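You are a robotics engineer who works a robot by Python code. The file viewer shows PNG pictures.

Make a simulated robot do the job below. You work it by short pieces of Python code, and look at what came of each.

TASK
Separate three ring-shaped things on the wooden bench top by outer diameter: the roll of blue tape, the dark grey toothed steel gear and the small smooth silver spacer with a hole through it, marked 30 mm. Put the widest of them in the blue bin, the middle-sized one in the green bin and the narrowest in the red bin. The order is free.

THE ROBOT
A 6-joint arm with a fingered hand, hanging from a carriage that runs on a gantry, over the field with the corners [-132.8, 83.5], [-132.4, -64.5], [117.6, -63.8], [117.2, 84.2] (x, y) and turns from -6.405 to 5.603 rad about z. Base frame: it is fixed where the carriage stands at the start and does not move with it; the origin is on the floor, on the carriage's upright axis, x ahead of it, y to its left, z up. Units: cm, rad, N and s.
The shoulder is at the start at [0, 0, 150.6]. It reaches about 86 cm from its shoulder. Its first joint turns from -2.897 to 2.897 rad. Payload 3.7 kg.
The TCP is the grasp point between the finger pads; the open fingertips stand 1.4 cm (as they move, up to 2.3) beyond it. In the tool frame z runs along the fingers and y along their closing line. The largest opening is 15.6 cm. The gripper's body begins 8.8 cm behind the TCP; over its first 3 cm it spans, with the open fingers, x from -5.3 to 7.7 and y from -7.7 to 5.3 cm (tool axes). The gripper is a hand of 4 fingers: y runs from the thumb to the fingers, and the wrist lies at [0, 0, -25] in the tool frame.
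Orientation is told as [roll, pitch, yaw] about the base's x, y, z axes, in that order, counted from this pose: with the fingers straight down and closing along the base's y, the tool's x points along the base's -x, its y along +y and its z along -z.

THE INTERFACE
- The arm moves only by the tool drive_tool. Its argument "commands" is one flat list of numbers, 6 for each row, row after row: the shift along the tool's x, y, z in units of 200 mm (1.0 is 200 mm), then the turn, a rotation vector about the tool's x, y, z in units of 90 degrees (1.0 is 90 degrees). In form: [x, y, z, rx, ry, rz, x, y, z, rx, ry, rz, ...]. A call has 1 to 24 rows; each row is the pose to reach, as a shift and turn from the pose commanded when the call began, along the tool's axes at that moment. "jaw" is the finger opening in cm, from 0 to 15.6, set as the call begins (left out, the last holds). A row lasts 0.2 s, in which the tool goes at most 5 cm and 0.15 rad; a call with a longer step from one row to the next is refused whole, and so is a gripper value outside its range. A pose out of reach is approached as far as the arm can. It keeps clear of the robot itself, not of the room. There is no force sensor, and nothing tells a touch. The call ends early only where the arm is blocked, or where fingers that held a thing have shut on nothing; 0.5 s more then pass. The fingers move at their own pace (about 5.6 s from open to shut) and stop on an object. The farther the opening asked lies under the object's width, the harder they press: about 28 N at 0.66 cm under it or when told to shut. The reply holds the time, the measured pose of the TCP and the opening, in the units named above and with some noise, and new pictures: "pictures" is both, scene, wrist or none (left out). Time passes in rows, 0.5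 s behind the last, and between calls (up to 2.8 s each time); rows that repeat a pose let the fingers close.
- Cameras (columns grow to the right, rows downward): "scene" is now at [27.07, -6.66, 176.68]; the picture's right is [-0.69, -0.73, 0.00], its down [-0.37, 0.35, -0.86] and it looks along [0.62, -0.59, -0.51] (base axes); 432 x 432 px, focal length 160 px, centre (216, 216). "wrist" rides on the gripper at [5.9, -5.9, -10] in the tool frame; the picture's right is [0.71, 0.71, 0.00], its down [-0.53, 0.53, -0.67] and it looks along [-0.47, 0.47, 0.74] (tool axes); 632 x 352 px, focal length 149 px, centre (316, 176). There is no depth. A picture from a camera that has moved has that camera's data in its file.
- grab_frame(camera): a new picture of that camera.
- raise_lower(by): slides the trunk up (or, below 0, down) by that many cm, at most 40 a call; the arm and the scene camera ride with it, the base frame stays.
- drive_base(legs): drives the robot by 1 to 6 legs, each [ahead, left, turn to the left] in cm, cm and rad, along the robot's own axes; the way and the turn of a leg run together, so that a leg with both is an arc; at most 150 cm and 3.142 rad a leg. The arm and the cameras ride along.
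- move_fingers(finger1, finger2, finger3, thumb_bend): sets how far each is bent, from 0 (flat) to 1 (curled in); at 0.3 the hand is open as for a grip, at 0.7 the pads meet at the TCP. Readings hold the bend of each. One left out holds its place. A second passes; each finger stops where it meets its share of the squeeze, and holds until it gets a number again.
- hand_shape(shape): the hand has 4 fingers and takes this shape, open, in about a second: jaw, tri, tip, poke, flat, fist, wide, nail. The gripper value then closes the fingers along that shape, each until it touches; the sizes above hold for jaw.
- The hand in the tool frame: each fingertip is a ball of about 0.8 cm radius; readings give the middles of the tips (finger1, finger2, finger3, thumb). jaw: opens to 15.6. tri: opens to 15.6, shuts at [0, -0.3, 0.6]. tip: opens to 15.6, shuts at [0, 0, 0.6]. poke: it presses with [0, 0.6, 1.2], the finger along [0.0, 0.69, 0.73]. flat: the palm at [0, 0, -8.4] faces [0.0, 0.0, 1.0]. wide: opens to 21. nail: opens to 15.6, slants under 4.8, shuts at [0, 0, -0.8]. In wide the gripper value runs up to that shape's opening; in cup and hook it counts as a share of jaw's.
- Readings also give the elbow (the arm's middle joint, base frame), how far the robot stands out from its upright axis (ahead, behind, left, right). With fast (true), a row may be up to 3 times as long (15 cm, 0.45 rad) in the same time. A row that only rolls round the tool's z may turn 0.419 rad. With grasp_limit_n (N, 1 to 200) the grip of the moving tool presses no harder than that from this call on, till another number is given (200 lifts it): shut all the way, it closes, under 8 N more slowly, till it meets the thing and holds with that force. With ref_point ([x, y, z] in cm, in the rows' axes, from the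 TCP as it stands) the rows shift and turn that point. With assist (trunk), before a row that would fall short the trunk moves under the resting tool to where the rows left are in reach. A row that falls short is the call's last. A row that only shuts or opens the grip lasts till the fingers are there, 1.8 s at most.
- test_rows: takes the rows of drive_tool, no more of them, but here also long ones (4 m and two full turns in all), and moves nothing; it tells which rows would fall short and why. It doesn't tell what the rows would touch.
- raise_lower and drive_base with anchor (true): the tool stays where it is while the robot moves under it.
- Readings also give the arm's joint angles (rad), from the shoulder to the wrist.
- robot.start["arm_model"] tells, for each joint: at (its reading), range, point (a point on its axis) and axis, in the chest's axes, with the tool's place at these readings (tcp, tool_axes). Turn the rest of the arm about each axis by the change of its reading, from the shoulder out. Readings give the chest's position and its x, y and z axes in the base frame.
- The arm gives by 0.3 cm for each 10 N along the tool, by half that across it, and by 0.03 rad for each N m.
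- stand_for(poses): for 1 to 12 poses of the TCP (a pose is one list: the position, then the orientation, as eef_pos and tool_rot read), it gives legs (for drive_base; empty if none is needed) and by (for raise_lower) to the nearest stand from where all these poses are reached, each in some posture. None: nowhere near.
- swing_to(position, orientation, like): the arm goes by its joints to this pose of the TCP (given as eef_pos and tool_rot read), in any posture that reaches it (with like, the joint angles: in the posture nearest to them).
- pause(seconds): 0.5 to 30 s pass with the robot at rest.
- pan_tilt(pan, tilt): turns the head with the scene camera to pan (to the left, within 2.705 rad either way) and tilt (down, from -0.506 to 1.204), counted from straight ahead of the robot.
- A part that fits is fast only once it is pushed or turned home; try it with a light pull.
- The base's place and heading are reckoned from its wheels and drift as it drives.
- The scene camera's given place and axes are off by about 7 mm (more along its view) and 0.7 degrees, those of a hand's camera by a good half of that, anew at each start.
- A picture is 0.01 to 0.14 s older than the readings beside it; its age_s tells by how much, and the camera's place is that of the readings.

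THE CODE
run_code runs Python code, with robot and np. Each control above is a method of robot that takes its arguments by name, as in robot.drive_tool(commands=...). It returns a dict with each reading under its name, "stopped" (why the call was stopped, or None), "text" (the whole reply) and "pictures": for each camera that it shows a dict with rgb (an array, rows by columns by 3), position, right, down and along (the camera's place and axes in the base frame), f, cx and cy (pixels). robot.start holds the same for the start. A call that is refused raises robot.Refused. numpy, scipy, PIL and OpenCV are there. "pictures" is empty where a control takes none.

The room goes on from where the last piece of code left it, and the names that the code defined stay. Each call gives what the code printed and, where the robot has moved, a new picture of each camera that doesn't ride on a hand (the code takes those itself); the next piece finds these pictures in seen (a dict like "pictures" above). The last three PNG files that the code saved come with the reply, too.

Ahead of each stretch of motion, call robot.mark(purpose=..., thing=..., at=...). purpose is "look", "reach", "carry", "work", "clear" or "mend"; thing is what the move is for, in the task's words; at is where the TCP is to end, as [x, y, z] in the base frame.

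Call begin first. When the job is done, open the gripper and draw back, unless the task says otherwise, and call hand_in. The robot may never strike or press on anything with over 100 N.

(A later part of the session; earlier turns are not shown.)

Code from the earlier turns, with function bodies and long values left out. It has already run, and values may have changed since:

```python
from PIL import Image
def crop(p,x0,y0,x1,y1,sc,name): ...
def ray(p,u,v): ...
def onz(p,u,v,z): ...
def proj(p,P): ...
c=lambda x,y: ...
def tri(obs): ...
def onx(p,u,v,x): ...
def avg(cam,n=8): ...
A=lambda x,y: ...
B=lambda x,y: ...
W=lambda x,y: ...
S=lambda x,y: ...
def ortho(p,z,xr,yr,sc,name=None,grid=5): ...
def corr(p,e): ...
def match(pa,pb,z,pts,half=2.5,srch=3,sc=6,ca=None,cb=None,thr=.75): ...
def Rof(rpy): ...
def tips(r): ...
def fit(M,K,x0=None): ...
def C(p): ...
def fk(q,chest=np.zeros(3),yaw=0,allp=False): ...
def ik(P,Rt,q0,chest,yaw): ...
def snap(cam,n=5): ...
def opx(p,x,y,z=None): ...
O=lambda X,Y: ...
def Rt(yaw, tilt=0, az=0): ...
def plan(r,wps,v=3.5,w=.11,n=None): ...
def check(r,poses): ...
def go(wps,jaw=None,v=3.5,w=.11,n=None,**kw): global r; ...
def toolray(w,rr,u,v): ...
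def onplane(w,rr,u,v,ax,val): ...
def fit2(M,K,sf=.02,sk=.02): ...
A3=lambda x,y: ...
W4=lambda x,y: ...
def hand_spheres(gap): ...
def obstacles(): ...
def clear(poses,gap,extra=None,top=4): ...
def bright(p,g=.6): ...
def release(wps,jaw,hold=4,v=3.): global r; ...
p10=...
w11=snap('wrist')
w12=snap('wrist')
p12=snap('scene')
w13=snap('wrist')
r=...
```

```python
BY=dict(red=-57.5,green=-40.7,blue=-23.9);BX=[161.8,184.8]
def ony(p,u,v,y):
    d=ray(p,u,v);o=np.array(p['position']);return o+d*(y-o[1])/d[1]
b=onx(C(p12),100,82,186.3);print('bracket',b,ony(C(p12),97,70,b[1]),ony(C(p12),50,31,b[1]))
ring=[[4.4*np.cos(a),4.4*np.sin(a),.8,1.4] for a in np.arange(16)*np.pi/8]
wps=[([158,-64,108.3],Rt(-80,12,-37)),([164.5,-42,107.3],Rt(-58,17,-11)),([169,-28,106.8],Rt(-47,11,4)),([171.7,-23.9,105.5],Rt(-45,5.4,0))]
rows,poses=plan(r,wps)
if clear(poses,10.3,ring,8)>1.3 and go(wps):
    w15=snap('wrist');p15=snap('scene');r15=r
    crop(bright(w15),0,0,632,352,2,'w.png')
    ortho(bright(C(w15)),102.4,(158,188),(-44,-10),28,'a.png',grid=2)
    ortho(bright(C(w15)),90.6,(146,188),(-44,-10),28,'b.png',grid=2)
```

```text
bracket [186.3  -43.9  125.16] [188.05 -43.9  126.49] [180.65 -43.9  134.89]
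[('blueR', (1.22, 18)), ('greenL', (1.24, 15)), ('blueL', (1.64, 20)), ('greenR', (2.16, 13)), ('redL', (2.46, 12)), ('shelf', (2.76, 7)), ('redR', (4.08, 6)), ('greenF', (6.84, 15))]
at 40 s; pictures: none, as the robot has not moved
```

```python
wps=[([158,-64,108.3],Rt(-80,12,-37)),([166,-43,107.9],Rt(-58,16,-11)),([170.5,-27,107.8],Rt(-47,10,4)),([171.7,-23.9,105.3],Rt(-45,5.4,0))]
rows,poses=plan(r,wps)
if clear(poses,10.3,ring,8)>1.3 and go(wps):
    w15=snap('wrist');p15=snap('scene');r15=r
    crop(bright(w15),0,0,632,352,2,'w.png')
    ortho(bright(C(w15)),102.4,(158,188),(-44,-10),28,'a.png',grid=2)
    ortho(bright(C(w15)),90.6,(146,188),(-44,-10),28,'b.png',grid=2)
```

```text
[('blueL', (1.5, 20)), ('blueR', (1.5, 20)), ('shelf', (1.99, 17)), ('greenL', (2.08, 15)), ('greenR', (2.29, 12)), ('redL', (2.62, 11)), ('redR', (4.04, 6)), ('bracket1', (5.26, 14))]
NOT RUN would fall short: row 10 (row 10: joint 5 at its end (1 is at the shoulder); short by 3.6 cm and 0.07 rad; another posture of the arm reaches the last pose; with assist the robot looks for a place from which the rows are in reach)
fingertips at the last pose, as now bent (base frame): [[167.7, -19.6, 104.4], [175.8, -19.8, 105.2], [176.1, -28.1, 105.2], [167.4, -28.3, 104.4]]
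[150.87 -84.47 110.34] [ 0.98  1.14  0.    0.61 -0.01 -1.65 -0.79] 0.0 elbow [134.87 -59.89 133.92]
[151.73 -81.89 109.98] [ 0.94  1.01  0.    0.87 -0.   -1.77 -0.81] 0.0 elbow [134.9  -57.89 129.94]
[152.83 -78.67 109.56] [ 0.9   0.91  0.    1.08  0.   -1.85 -0.82] 0.0 elbow [134.98 -55.63 126.76]
[153.93 -75.45 109.17] [ 0.85  0.82  0.    1.24  0.   -1.91 -0.83] 0.0 elbow [135.07 -53.48 124.42]
[155.06 -72.23 108.84] [ 0.79  0.76  0.    1.37  0.   -1.95 -0.83] 0.0 elbow [135.15 -51.44 122.61]
[156.2  -69.01 108.57] [ 0.73  0.7   0.    1.47  0.   -1.98 -0.84] 0.0 elbow [135.24 -49.5  121.18]
[157.35 -65.8  108.37] [ 0.67  0.65  0.    1.55  0.   -2.   -0.83] 0.0 elbow [135.33 -47.66 120.05]
[158.52 -62.6  108.26] [ 0.61  0.61  0.    1.61  0.01 -2.01 -0.83] 0.23 elbow [135.42 -45.9  119.15]
[159.75 -59.4  108.17] [ 0.54  0.58  0.    1.66  0.01 -2.01 -0.83] 0.41 elbow [135.52 -44.23 118.43]
[161.02 -56.22 108.09] [ 0.48  0.55  0.    1.71  0.02 -2.01 -0.83] 0.41 elbow [135.65 -42.65 117.89]
[162.3  -53.04 108.03] [ 0.41  0.54  0.    1.73  0.03 -2.01 -0.83] 0.29 elbow [135.87 -41.18 117.55]
[163.55 -49.85 107.98] [ 0.34  0.53  0.    1.75  0.03 -2.01 -0.83] 0.09 elbow [136.19 -39.8  117.38]
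[164.75 -46.65 107.94] [ 0.27  0.53  0.    1.75  0.03 -2.   -0.81] 0.0 elbow [136.6  -38.46 117.35]
[165.86 -43.42 107.9 ] [ 0.2   0.53  0.    1.74  0.01 -1.99 -0.78] 0.0 elbow [137.1  -37.14 117.47]
[166.87 -40.09 107.88] [ 0.13  0.55  0.    1.71 -0.   -1.99 -0.74] 0.0 elbow [137.77 -35.8  117.78]
[167.8  -36.65 107.87] [ 0.06  0.57  0.    1.67 -0.01 -1.99 -0.71] 0.0 elbow [138.61 -34.4  118.31]
[168.69 -33.22 107.86] [-0.01  0.61  0.    1.61 -0.01 -1.98 -0.68] 0.0 elbow [139.59 -32.96 119.08]
[169.58 -29.95 107.84] [-0.07  0.65  0.    1.52 -0.01 -1.97 -0.65] 0.0 elbow [140.7  -31.5  120.11]
[170.51 -26.96 107.8 ] [-0.13  0.71  0.    1.42 -0.02 -1.95 -0.62] 0.0 elbow [141.93 -30.07 121.45]
[171.3  -24.87 106.37] [-0.16  0.76  0.    1.26 -0.04 -1.9  -0.59] 0.0 elbow [143.05 -29.   122.84]
[171.7 -23.9 105.3] [-0.18  0.8   0.    1.14 -0.05 -1.85 -0.57] 0.0 elbow [143.75 -28.47 123.79]
at 40 s; pictures: scene
```

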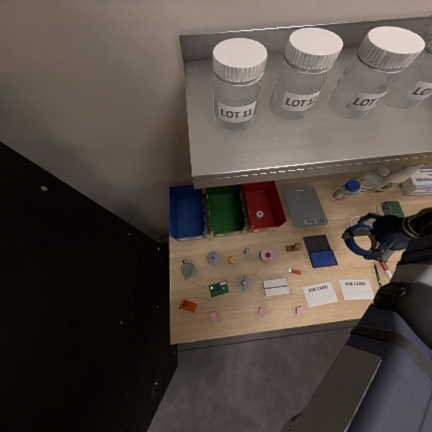

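```python
wps=[([160.8,-64,108.2],Rt(-80,12.5,-36)),([167,-43,107.7],Rt(-58,15.5,-11)),([170.5,-27,107.5],Rt(-47,10,4)),([171.7,-23.9,105.0],Rt(-45,5.4,0))]
rows,poses=plan(r,wps,n=24)
if clear(poses,10.3,ring,8)>1.2 and go(wps,n=24):
    w15=snap('wrist');p15=snap('scene');r15=r
    crop(bright(w15),0,0,632,352,2,'w.png')
    ortho(bright(C(w15)),102.4,(158,188),(-44,-10),28,'a.png',grid=2)
    ortho(bright(C(w15)),90.6,(146,188),(-44,-10),28,'b.png',grid=2)
```

```text
[('blueR', (1.3, 22)), ('blueL', (1.3, 23)), ('shelf', (1.9, 7)), ('greenL', (1.91, 18)), ('greenR', (1.96, 13)), ('redL', (2.11, 13)), ('redR', (3.47, 6)), ('bracket1', (4.7, 16))]
None
t: 45.2
eef_pos: [171.86, -23.83, 105.41]
tool_rot: [0.068, -0.066, -0.792]
finger_gap: 10.25
shape: jaw
bend: [0.44, 0.45, 0.44, 0.44]
fingertips: [[5.84, 0.16, 0.64], [-0.05, 5.74, 0.6], [-5.91, 0.24, 0.57], [0.03, -6.11, 0.62]]
joint angles: [-0.176, 0.806, 0.0, 1.133, -0.058, -1.848, -0.565]
elbow: [144.15, -28.16, 124.07]
joints allow a turn about the tool's z of: [3.491, -2.443]
trunk travel left (down, up): [-51.6, 16.3]
robot x, y, heading: [116.92, -32.52, -0.016]
stands out: [60.7, 9.4, 16.4, 9.4]
chest position: [117.3, -32.74, 144.89]
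chest axes: [[0.9999, -0.0161, -0.0001], [0.0161, 0.9999, 0.0], [0.0001, 0.0, 1.0]]
head pan, tilt: [-0.099, 1.199]
at 45 s; pictures: scene, w.png, a.png, b.png
```

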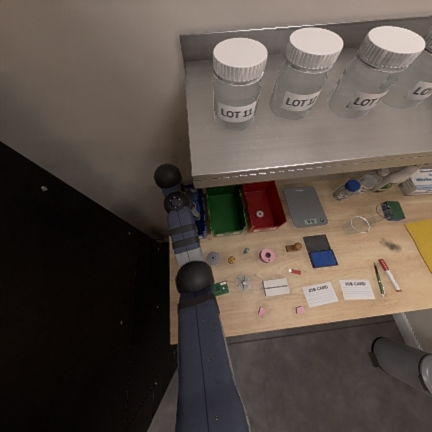

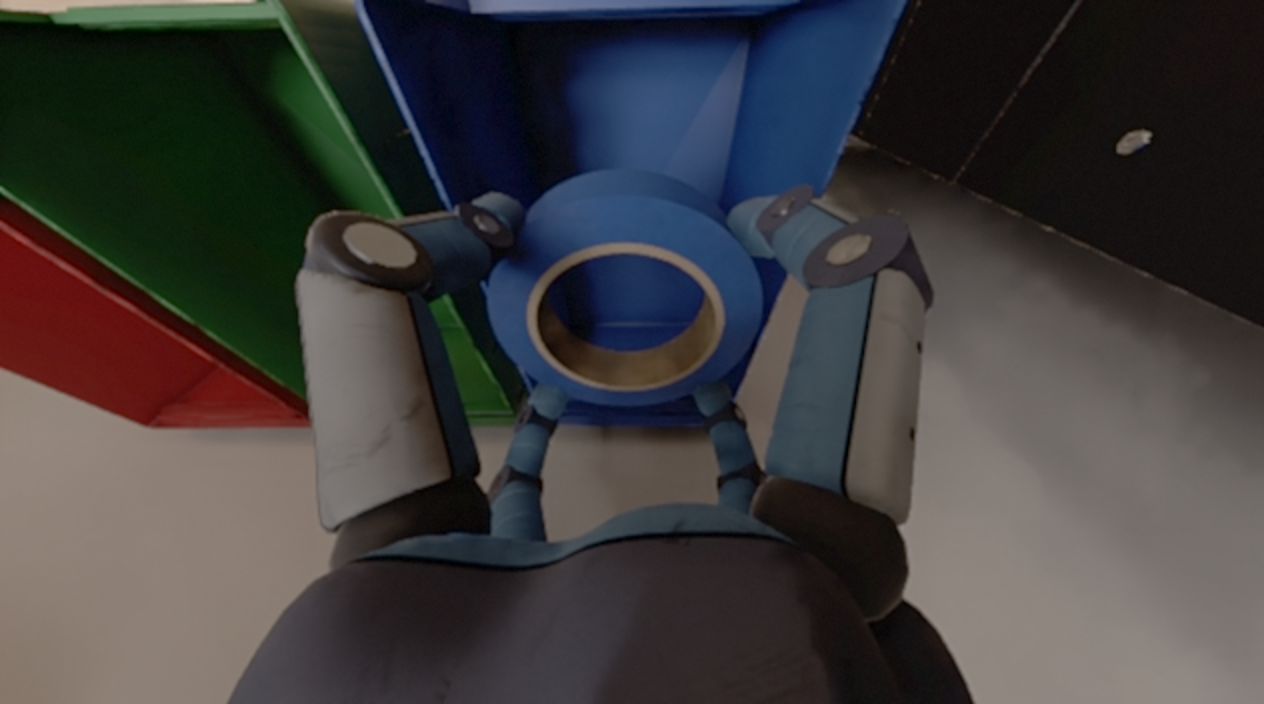

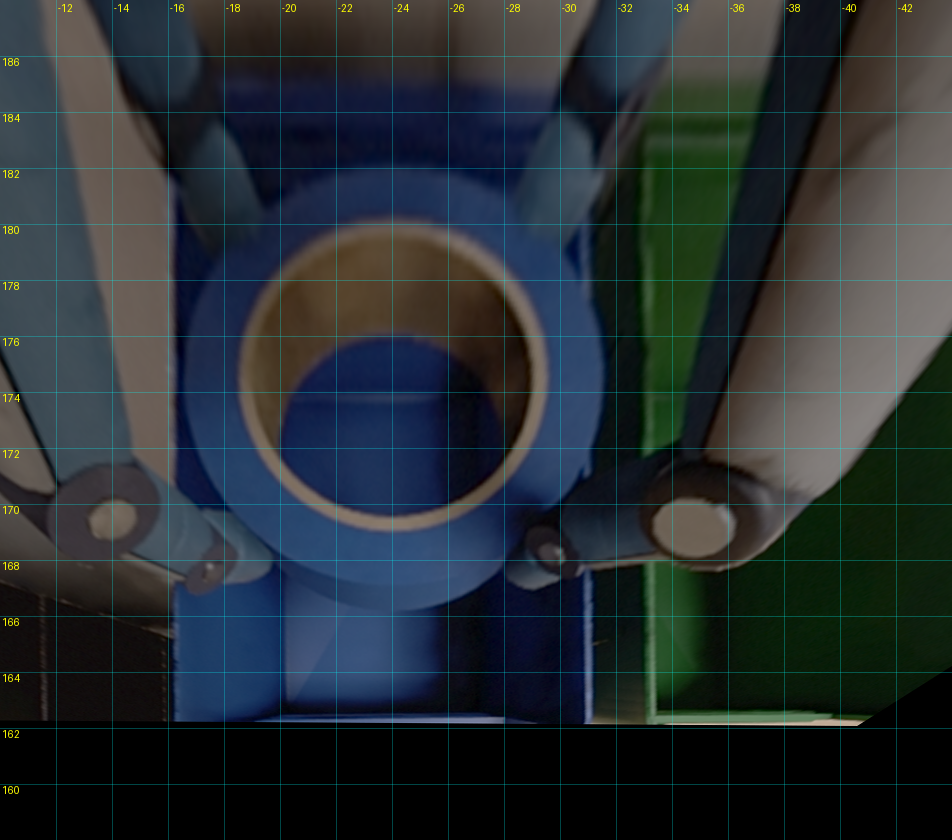

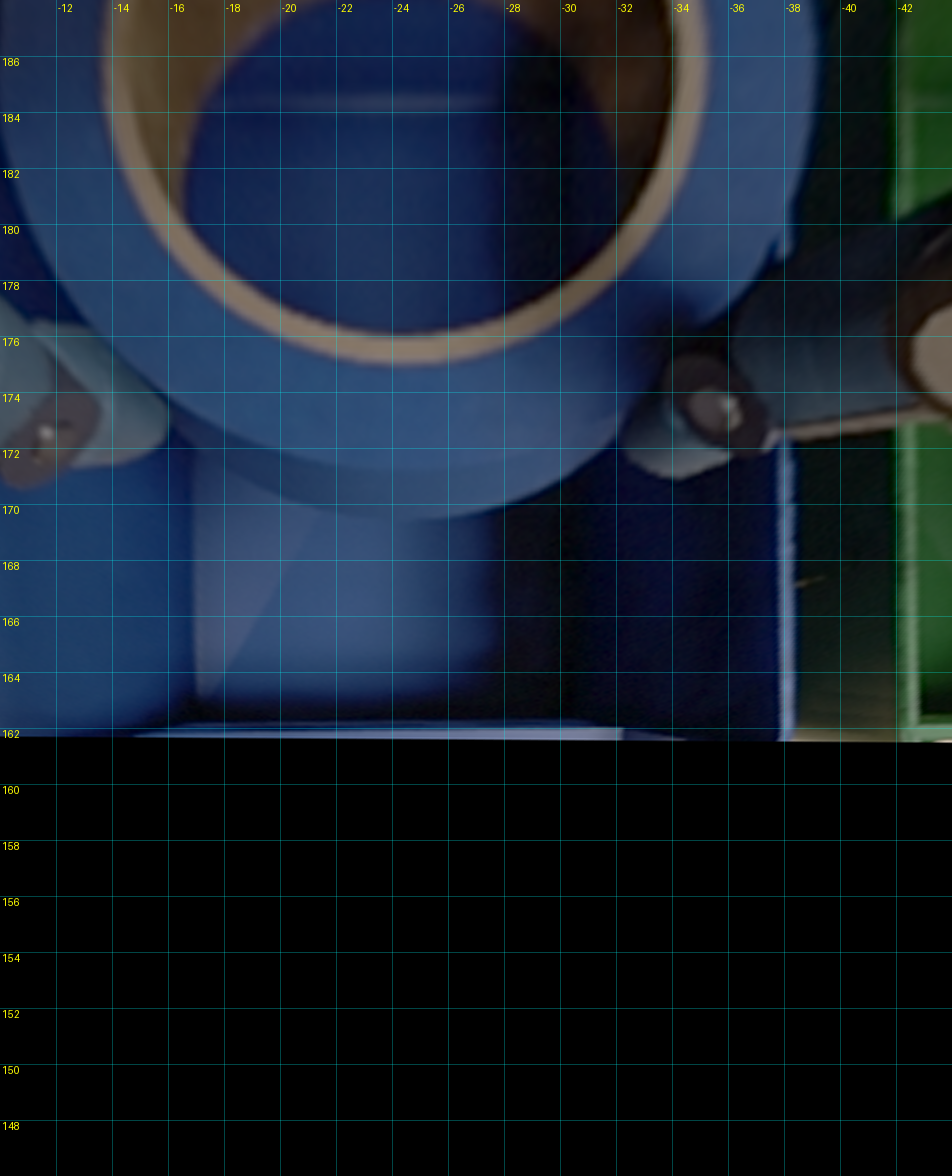

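```python
BY['blue']=-23.65;BY['green']=-40.55
wps=[([171.9,-23.65,101],Rt(-45,5.4,0)),([171.9,-23.65,92.6],Rt(-45,5.4,0))]
rows,poses=plan(r,wps,v=1.8);clear(poses,10.3,ring);clear(poses,11.6)
if go(wps,v=1.8):
    w16=snap('wrist');p16=snap('scene');r16=r
    crop(bright(w16),0,0,632,352,2,'w.png');crop(bright(w16),150,50,480,280,3.5,'a.png');crop(bright(w15),150,50,480,280,3.5,'b.png')
```

```text
[('blueL', (0.45, 9)), ('blueR', (0.45, 9)), ('blueF', (2.87, 9)), ('greenL', (3.65, 9))]
[('blueL', (0.42, 4)), ('blueR', (0.42, 4)), ('blueF', (2.87, 9)), ('greenL', (3.62, 4))]
NOT RUN would fall short: row 6, 7, 8 (row 6: the arm can't take that pose from this posture; short by 0.8 cm and 0.0 rad; another posture of the arm reaches the last pose; with assist the robot looks for a place from which the rows are in reach)
fingertips at the last pose, as now bent (base frame): [[167.8, -19.4, 91.3], [175.9, -19.6, 92.1], [176.2, -27.8, 92.1], [167.5, -28.0, 91.3]]
[171.87 -23.8  104.8 ] [-0.18  0.8   0.    1.12 -0.06 -1.83 -0.57] 0.0 elbow [143.79 -28.42 123.82]
[171.88 -23.73 103.58] [-0.18  0.79  0.    1.09 -0.07 -1.79 -0.56] 0.0 elbow [143.62 -28.46 123.61]
[171.9  -23.67 102.06] [-0.18  0.79  0.    1.05 -0.09 -1.74 -0.54] 0.0 elbow [143.46 -28.52 123.4 ]
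[171.9  -23.65 100.53] [-0.17  0.78  0.    1.   -0.12 -1.69 -0.51] 0.0 elbow [143.36 -28.65 123.25]
[171.9  -23.65  99.01] [-0.16  0.78  0.    0.95 -0.21 -1.64 -0.44] 0.0 elbow [143.41 -28.96 123.25]
[171.9  -23.65  97.48] [-0.14  0.78  0.    0.89 -0.29 -1.58 -0.37] 0.3 elbow [143.48 -29.37 123.27]
[171.9  -23.65  95.96] [-0.23  0.79  0.    0.81  0.31 -1.5  -0.88] 0.0 elbow [143.37 -27.07 123.62]
[171.9  -23.65  94.43] [-0.21  0.79  0.    0.75  0.15 -1.45 -0.74] 0.0 elbow [143.46 -27.63 123.58]
[171.9  -23.65  93.21] [-0.2   0.81  0.    0.68  0.1  -1.39 -0.7 ] 0.0 elbow [143.74 -27.78 123.9 ]
[171.9  -23.65  92.6 ] [-0.2   0.81  0.    0.64  0.08 -1.36 -0.68] 0.0 elbow [143.94 -27.8  124.16]
at 45 s; pictures: scene
```

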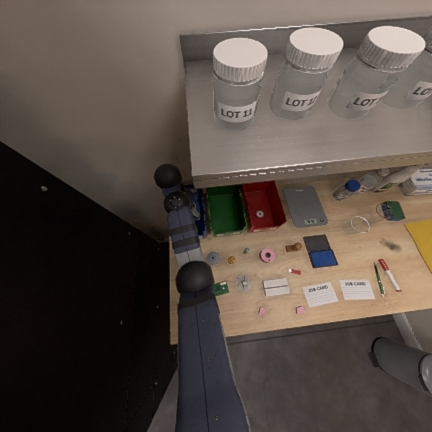

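```python
r=robot.raise_lower(by=-12.75);print(r['stopped'],r['text'])
w16=snap('wrist');p16=snap('scene');r16=r
crop(bright(w16),0,0,632,352,2,'w.png');crop(bright(w16),150,50,480,280,3.5,'a.png');crop(bright(p16,.7),140,150,280,300,7,'b.png')
```

```text
None t: 47.3
eef_pos: [171.87, -23.89, 92.63]
tool_rot: [0.068, -0.066, -0.792]
finger_gap: 10.26
shape: jaw
bend: [0.44, 0.45, 0.44, 0.44]
fingertips: [[5.84, 0.16, 0.64], [-0.05, 5.74, 0.6], [-5.91, 0.24, 0.57], [0.03, -6.11, 0.62]]
joint angles: [-0.176, 0.805, 0.0, 1.136, -0.054, -1.848, -0.571]
elbow: [143.74, -28.58, 111.11]
trunk travel left (down, up): [-38.9, 29.0]
robot x, y, heading: [116.92, -32.52, -0.016]
stands out: [60.7, 9.4, 16.3, 9.4]
chest position: [117.22, -32.67, 132.24]
chest axes: [[0.9999, -0.0161, 0.0], [0.0161, 0.9999, 0.0], [0.0, 0.0, 1.0]]
head pan, tilt: [-0.099, 1.199]
at 47 s; pictures: scene, w.png, a.png, b.png
```

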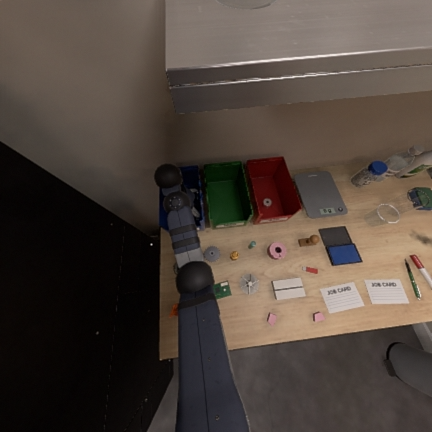

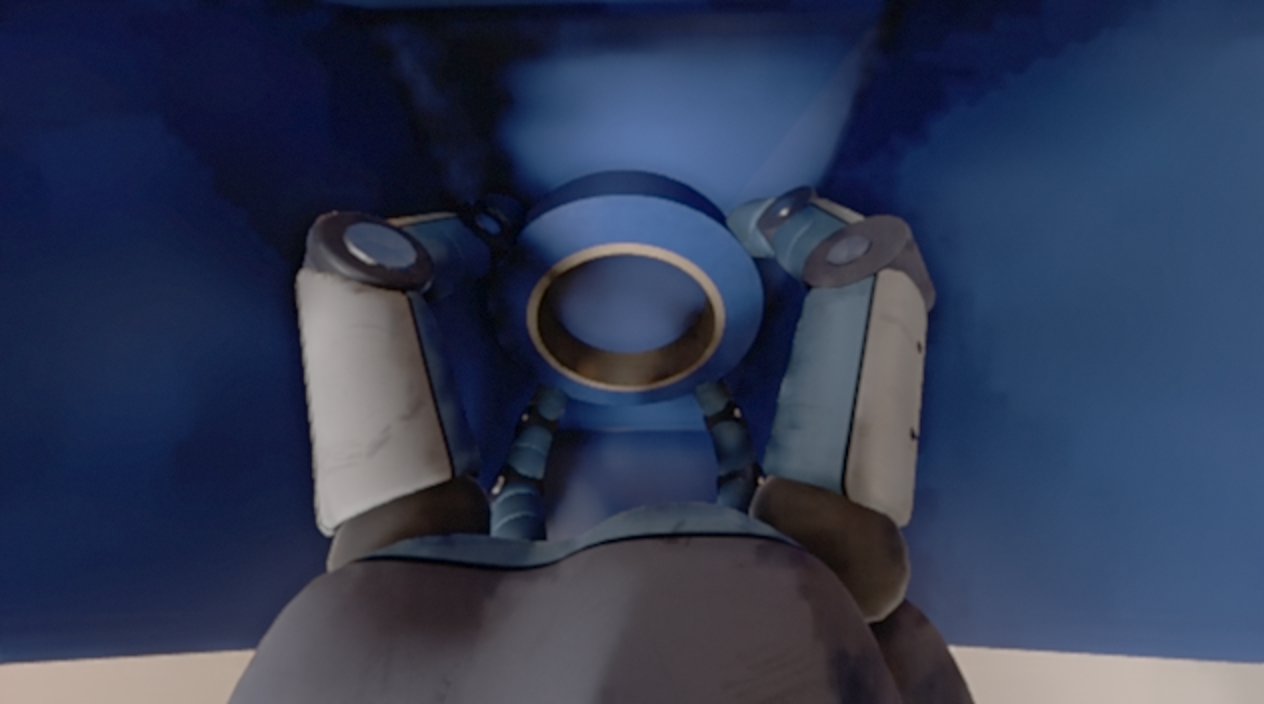

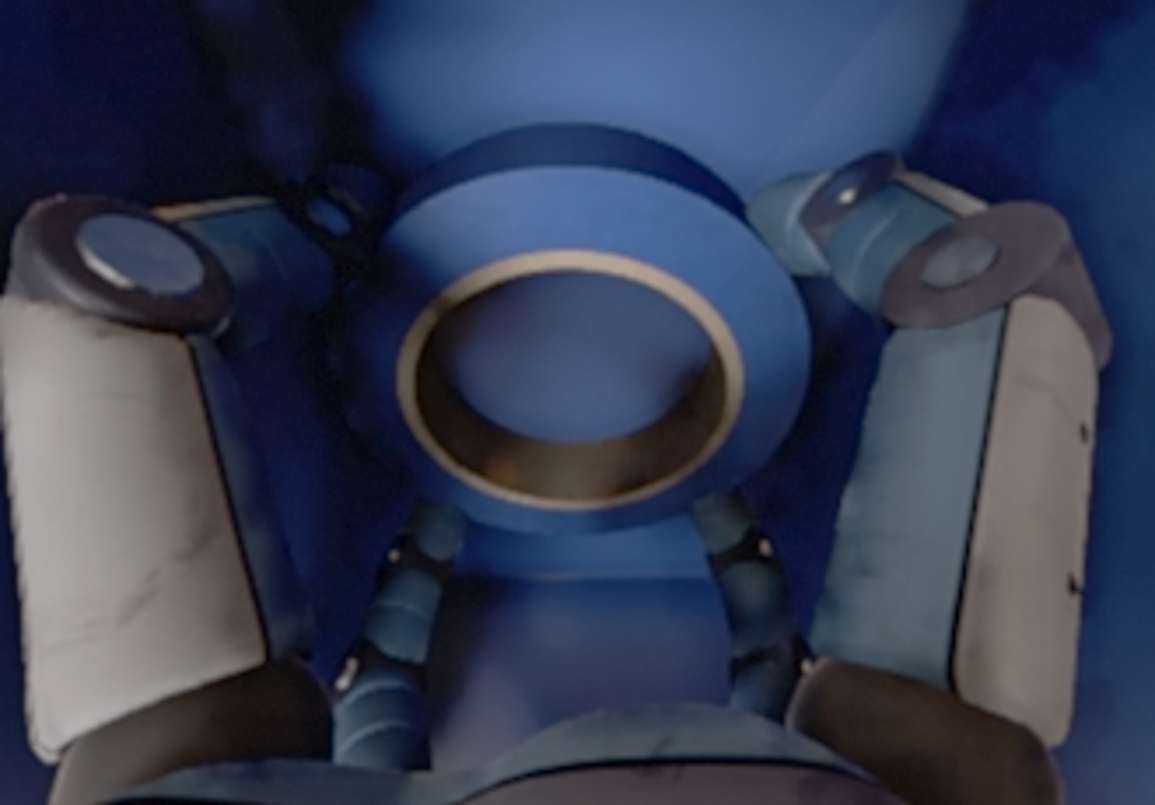

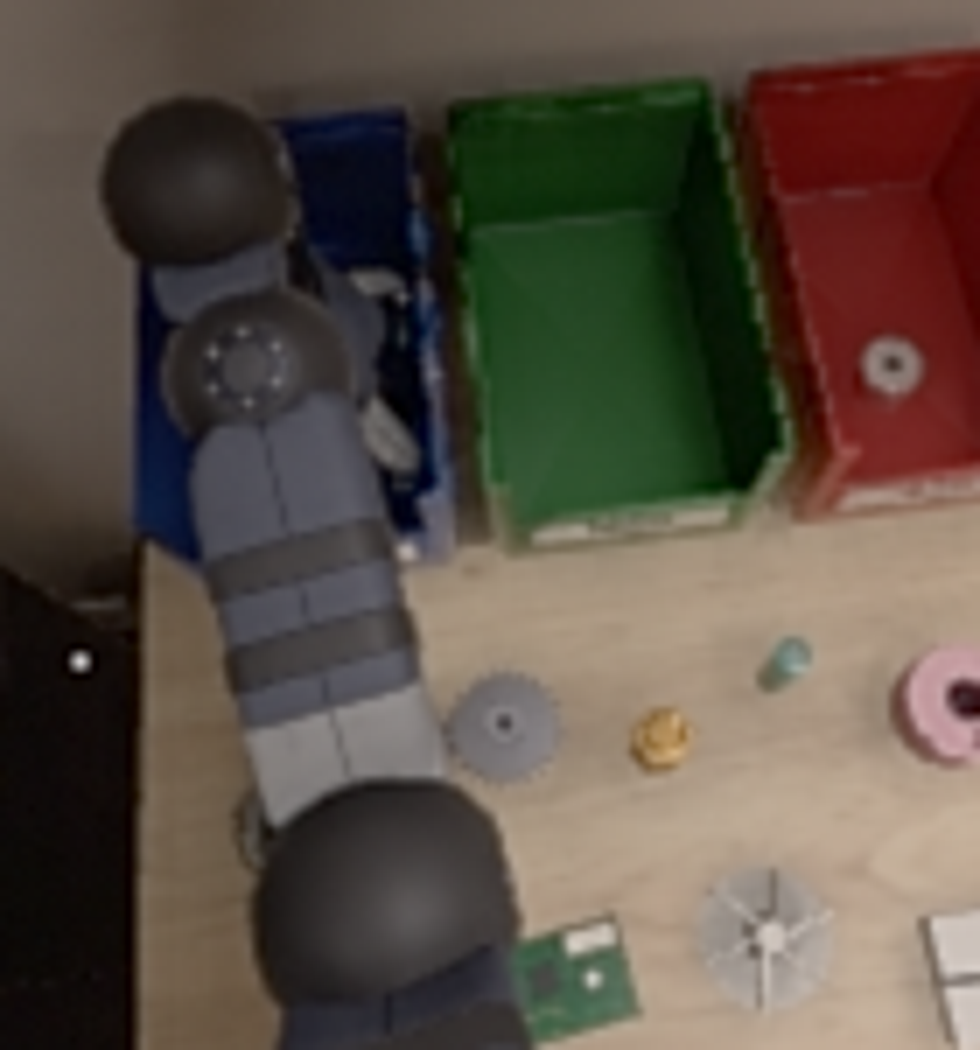

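```python
robot.mark(purpose="clear",thing="the roll of blue tape in the blue bin",at=[171.9,-23.9,107.2])
r=robot.drive_tool(commands=[0.]*6,jaw=12.0);print(r['finger_gap'],r['fingertips'])
if r['finger_gap']>11.4:
    r=robot.raise_lower(by=14.6);print(r['stopped'],r['text'])
w17=snap('wrist');p17=snap('scene')
crop(bright(w17),0,0,632,352,2,'w.png')
ims=[ortho(bright(C(q),.7),90.35,(144,160),(-45,-25),26) for q in (p12,p10,p16,p17)]
Image.fromarray(np.vstack([np.hstack(ims[:2]),np.hstack(ims[2:])]).astype(np.uint8)).save('a.png')
```

```text
11.99 [[6.77, 0.0, 0.61], [-0.02, 6.76, 0.63], [-6.79, 0.0, 0.61], [0.02, -6.76, 0.63]]
None t: 51.3
eef_pos: [171.86, -23.89, 107.01]
tool_rot: [0.068, -0.068, -0.793]
finger_gap: 12.01
shape: jaw
bend: [0.39, 0.39, 0.39, 0.39]
fingertips: [[6.77, 0.0, 0.61], [-0.02, 6.76, 0.63], [-6.79, 0.0, 0.61], [0.02, -6.76, 0.63]]
joint angles: [-0.176, 0.805, 0.0, 1.133, -0.056, -1.845, -0.569]
elbow: [143.73, -28.33, 125.76]
trunk travel left (down, up): [-53.5, 14.4]
robot x, y, heading: [116.92, -32.52, -0.016]
stands out: [61.0, 9.4, 16.5, 9.4]
chest position: [117.29, -32.69, 146.87]
chest axes: [[0.9999, -0.0161, 0.0], [0.0161, 0.9999, 0.0], [0.0, 0.0, 1.0]]
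head pan, tilt: [-0.099, 1.199]
at 51 s; pictures: scene, w.png, a.png
```

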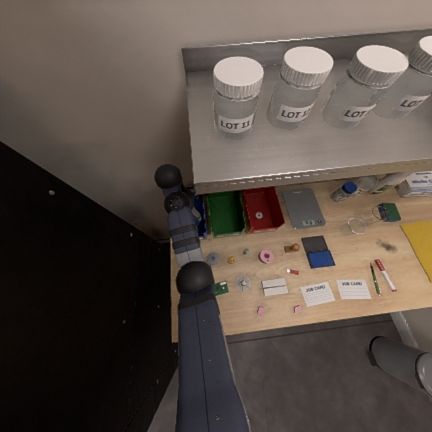

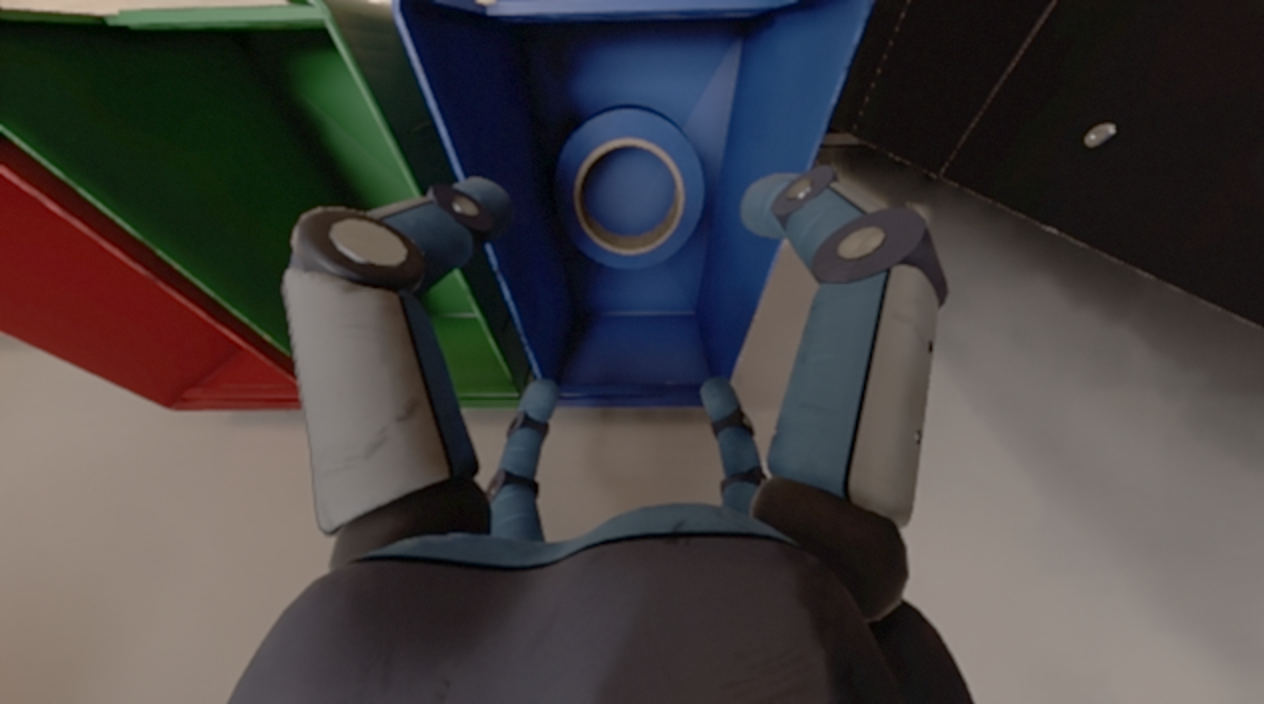

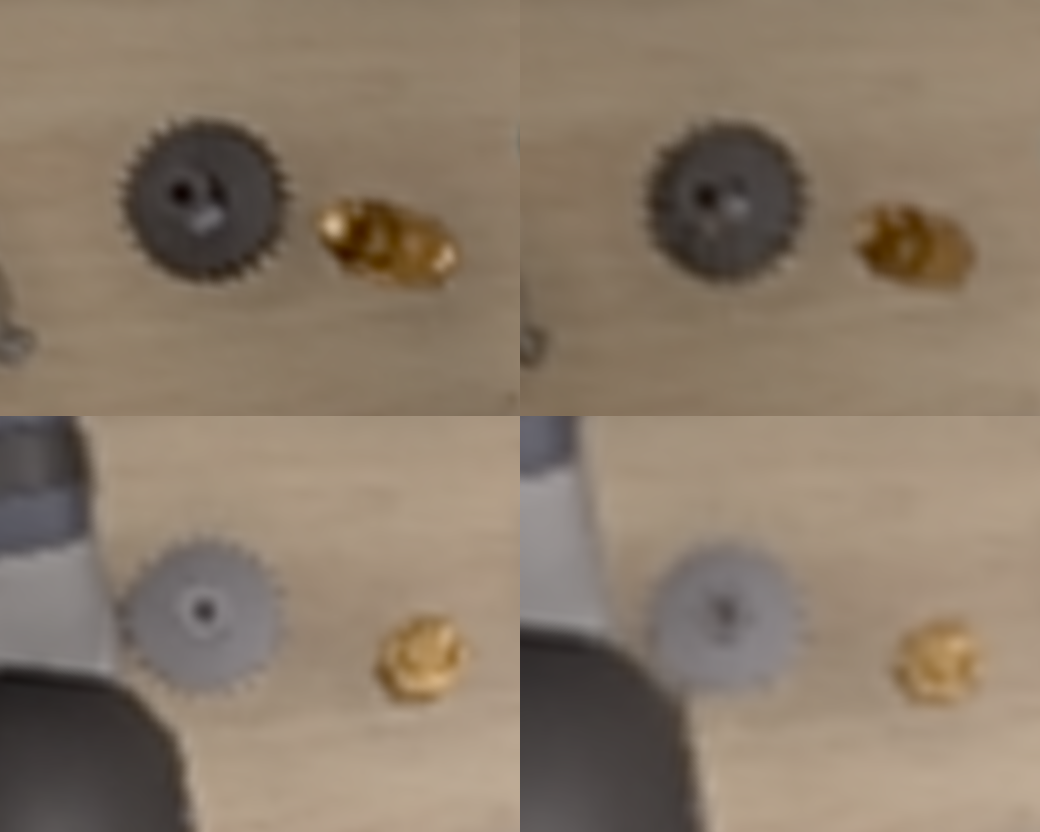

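```python
wps=[([163,-27,106],Rt(-45,12,7)),([154,-31.3,102.7],Rt(-45,12,2)),([152.2,-32.65,97.0],Rt(-45))]
rows,poses=plan(r,wps,v=3,w=.08)
if min(clear(poses[:6],11),clear(poses[4:],8.5))>1.0:
    robot.mark(purpose="reach",thing="the dark grey toothed steel gear",at=[152.2,-32.65,92.2])
    if go(wps,jaw=8.5,v=3,w=.08):
        w18=snap('wrist',8);r18=r
        crop(bright(w18,.8),0,0,632,352,2,'w.png');crop(bright(w18,.7),265,90,365,180,10,'a.png')
        ortho(bright(C(w18),.7),90.35,(140,164),(-46,-18),36,'b.png',grid=2)
```

```text
[('blueR', (1.6, 2)), ('greenL', (1.88, 5)), ('blueL', (3.4, 0)), ('shelf', (3.98, 1))]
[('pump', (1.39, 6)), ('greenL', (1.48, 1)), ('brass', (2.17, 7)), ('blueR', (2.18, 0))]
NOT RUN would fall short: row 5, 6, 7, 8 (row 5: joint 5 at its end (1 is at the shoulder); short by 0.8 cm and 0.0 rad; another posture of the arm reaches the last pose; with assist the robot looks for a place from which the rows are in reach)
fingertips at the last pose, as now bent (base frame): [[147.3, -28.0, 96.6], [156.9, -27.9, 96.5], [157.0, -37.6, 96.6], [147.3, -37.6, 96.6]]
[170.82 -24.21 106.98] [-0.17  0.75  0.    1.24 -0.05 -1.87 -0.58] 0.0 elbow [142.62 -28.68 124.36]
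[168.77 -24.87 106.84] [-0.17  0.65  0.    1.42 -0.02 -1.92 -0.61] 0.0 elbow [140.36 -29.17 121.98]
[166.25 -25.75 106.53] [-0.16  0.55  0.    1.6  -0.01 -1.96 -0.64] 0.0 elbow [137.69 -29.79 119.68]
[163.8  -26.68 106.14] [-0.14  0.46  0.    1.74 -0.   -1.99 -0.66] 0.0 elbow [135.29 -30.37 117.98]
[161.3  -27.72 105.66] [-0.13  0.38  0.    1.85 -0.   -2.01 -0.67] 0.24 elbow [132.97 -30.92 116.62]
[158.57 -28.95 104.97] [-0.11  0.29  0.    1.95 -0.   -2.01 -0.69] 0.67 elbow [130.17 -31.52 115.3 ]
[156.08 -30.15 104.08] [-0.08  0.2   0.    2.03 -0.   -2.01 -0.72] 0.71 elbow [127.57 -32.02 114.34]
[154.29 -31.12 103.01] [-0.06  0.15  0.    2.08 -0.   -2.01 -0.74] 0.35 elbow [125.76 -32.33 113.82]
[153.33 -31.75 101.64] [-0.04  0.12  0.    2.07 -0.   -2.   -0.76] 0.0 elbow [125.   -32.49 113.63]
[152.58 -32.26  99.74] [-0.03  0.13  0.    1.99  0.   -2.   -0.77] 0.0 elbow [125.18 -32.6  113.68]
[152.25 -32.56  97.95] [-0.02  0.16  0.    1.89  0.   -2.01 -0.78] 0.0 elbow [126.02 -32.66 113.89]
[152.2  -32.65  97.  ] [-0.02  0.17  0.    1.83 -0.   -2.   -0.78] 0.0 elbow [126.63 -32.68 114.05]
at 51 s; pictures: scene
```

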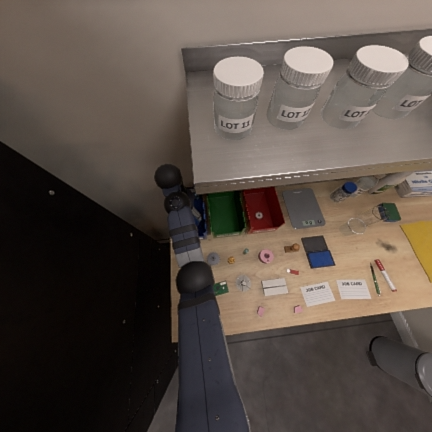

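```python
wps=[([163,-27,105.8],Rt(-45,15,7)),([154,-31.5,102.5],Rt(-45,14,2)),([152.2,-32.65,96.7],Rt(-45))]
rows,poses=plan(r,wps,v=3,w=.08)
if min(clear(poses[:6],11),clear(poses[4:],8.5))>1.0:
    if go(wps,jaw=8.5,v=3,w=.08):
        w18=snap('wrist',8);r18=r
        crop(bright(w18,.8),0,0,632,352,2,'w.png');crop(bright(w18,.7),265,90,365,180,10,'a.png')
        ortho(bright(C(w18),.7),90.35,(140,164),(-46,-18),36,'b.png',grid=2)
```

```text
[('blueR', (1.25, 2)), ('greenL', (1.6, 5)), ('blueL', (3.35, 0)), ('shelf', (4.16, 1))]
[('greenL', (1.37, 1)), ('pump', (1.37, 7)), ('brass', (2.09, 7)), ('blueR', (2.14, 0))]
None
t: 54.1
eef_pos: [152.14, -32.75, 96.97]
tool_rot: [-0.002, 0.002, -0.783]
finger_gap: 8.45
shape: jaw
bend: [0.48, 0.48, 0.48, 0.48]
fingertips: [[5.01, 0.02, 0.53], [-0.03, 4.94, 0.64], [-4.96, 0.01, 0.62], [-0.09, -5.09, 0.7]]
joint angles: [-0.014, 0.18, 0.0, 1.827, 0.0, -2.009, -0.791]
elbow: [126.88, -32.67, 113.93]
joints allow a turn about the tool's z of: [3.665, -2.094]
trunk travel left (down, up): [-53.5, 14.4]
robot x, y, heading: [116.92, -32.52, -0.016]
stands out: [41.5, 9.4, 9.4, 9.4]
chest position: [117.3, -32.69, 146.87]
chest axes: [[0.9999, -0.0161, 0.0001], [0.0161, 0.9999, 0.0], [-0.0001, 0.0, 1.0]]
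head pan, tilt: [-0.099, 1.199]
at 54 s; pictures: scene, w.png, a.png, b.png
```

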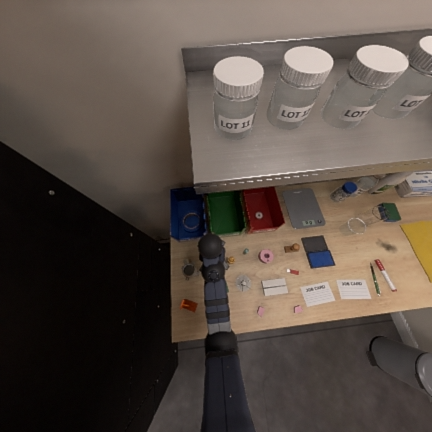

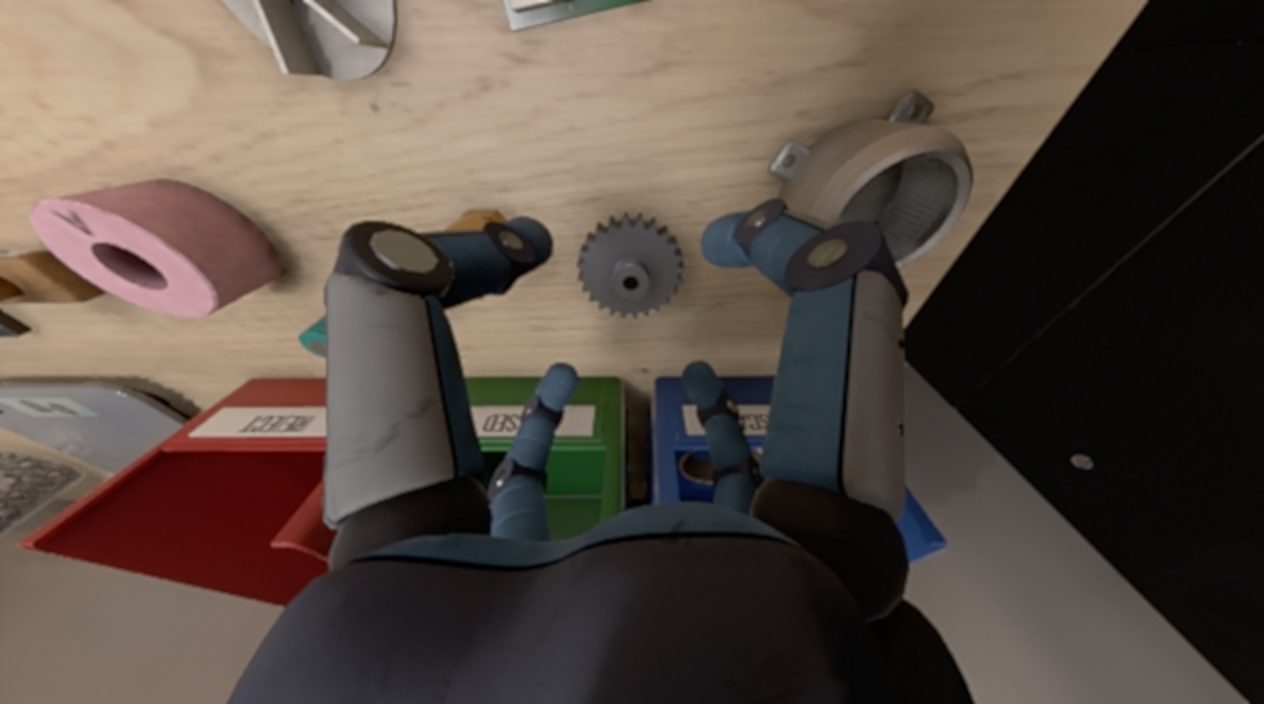

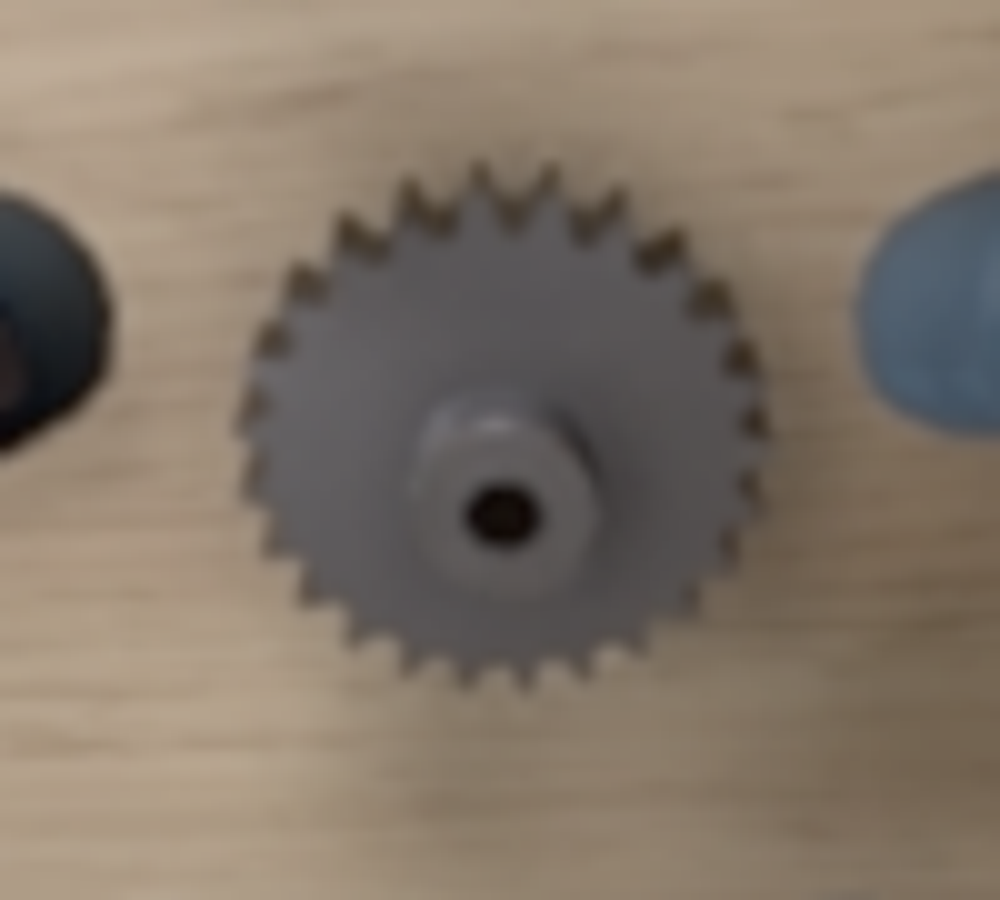

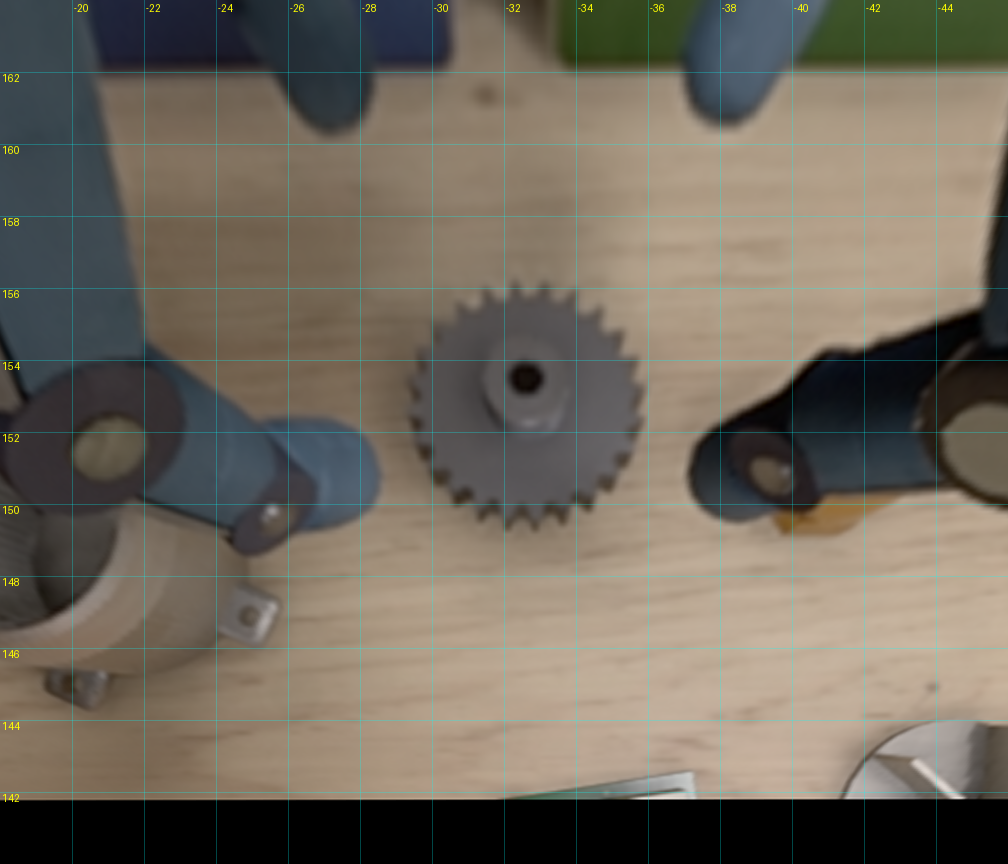

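```python
wps=[([152.35,-32.6,91.68],Rt(-45))]
rows,poses=plan(r,wps,v=1.5)
if clear(poses,8.5)>.5 and go(wps,v=1.5):
    w19=snap('wrist',6);r19=r;print(tips(r))
    crop(bright(w19,.8),0,0,632,352,2,'w.png');crop(bright(w19,.7),230,90,400,240,6,'a.png')
```

```text
[('pump', (0.84, 5)), ('brass', (1.51, 4)), ('greenF', (3.56, 5)), ('blueF', (3.56, 5))]
None
t: 55.7
eef_pos: [152.16, -32.61, 91.52]
tool_rot: [0.0, 0.002, -0.783]
finger_gap: 8.45
shape: jaw
bend: [0.48, 0.48, 0.48, 0.48]
fingertips: [[5.01, 0.02, 0.53], [-0.03, 4.94, 0.64], [-4.96, 0.01, 0.62], [-0.09, -5.09, 0.7]]
joint angles: [-0.019, 0.148, 0.0, 1.663, 0.002, -1.812, -0.787]
elbow: [125.63, -32.34, 113.56]
joints allow a turn about the tool's z of: [3.84, -2.269]
trunk travel left (down, up): [-53.5, 14.4]
robot x, y, heading: [116.92, -32.52, -0.016]
stands out: [41.6, 9.4, 9.4, 9.4]
chest position: [117.29, -32.69, 146.87]
chest axes: [[0.9999, -0.0161, 0.0], [0.0161, 0.9999, 0.0], [0.0, 0.0, 1.0]]
head pan, tilt: [-0.099, 1.199]
[[148.62 -29.06  91.  ]
 [155.67 -29.13  90.88]
 [155.68 -36.1   90.89]
 [148.63 -36.28  90.82]]
at 56 s; pictures: scene, w.png, a.png
```

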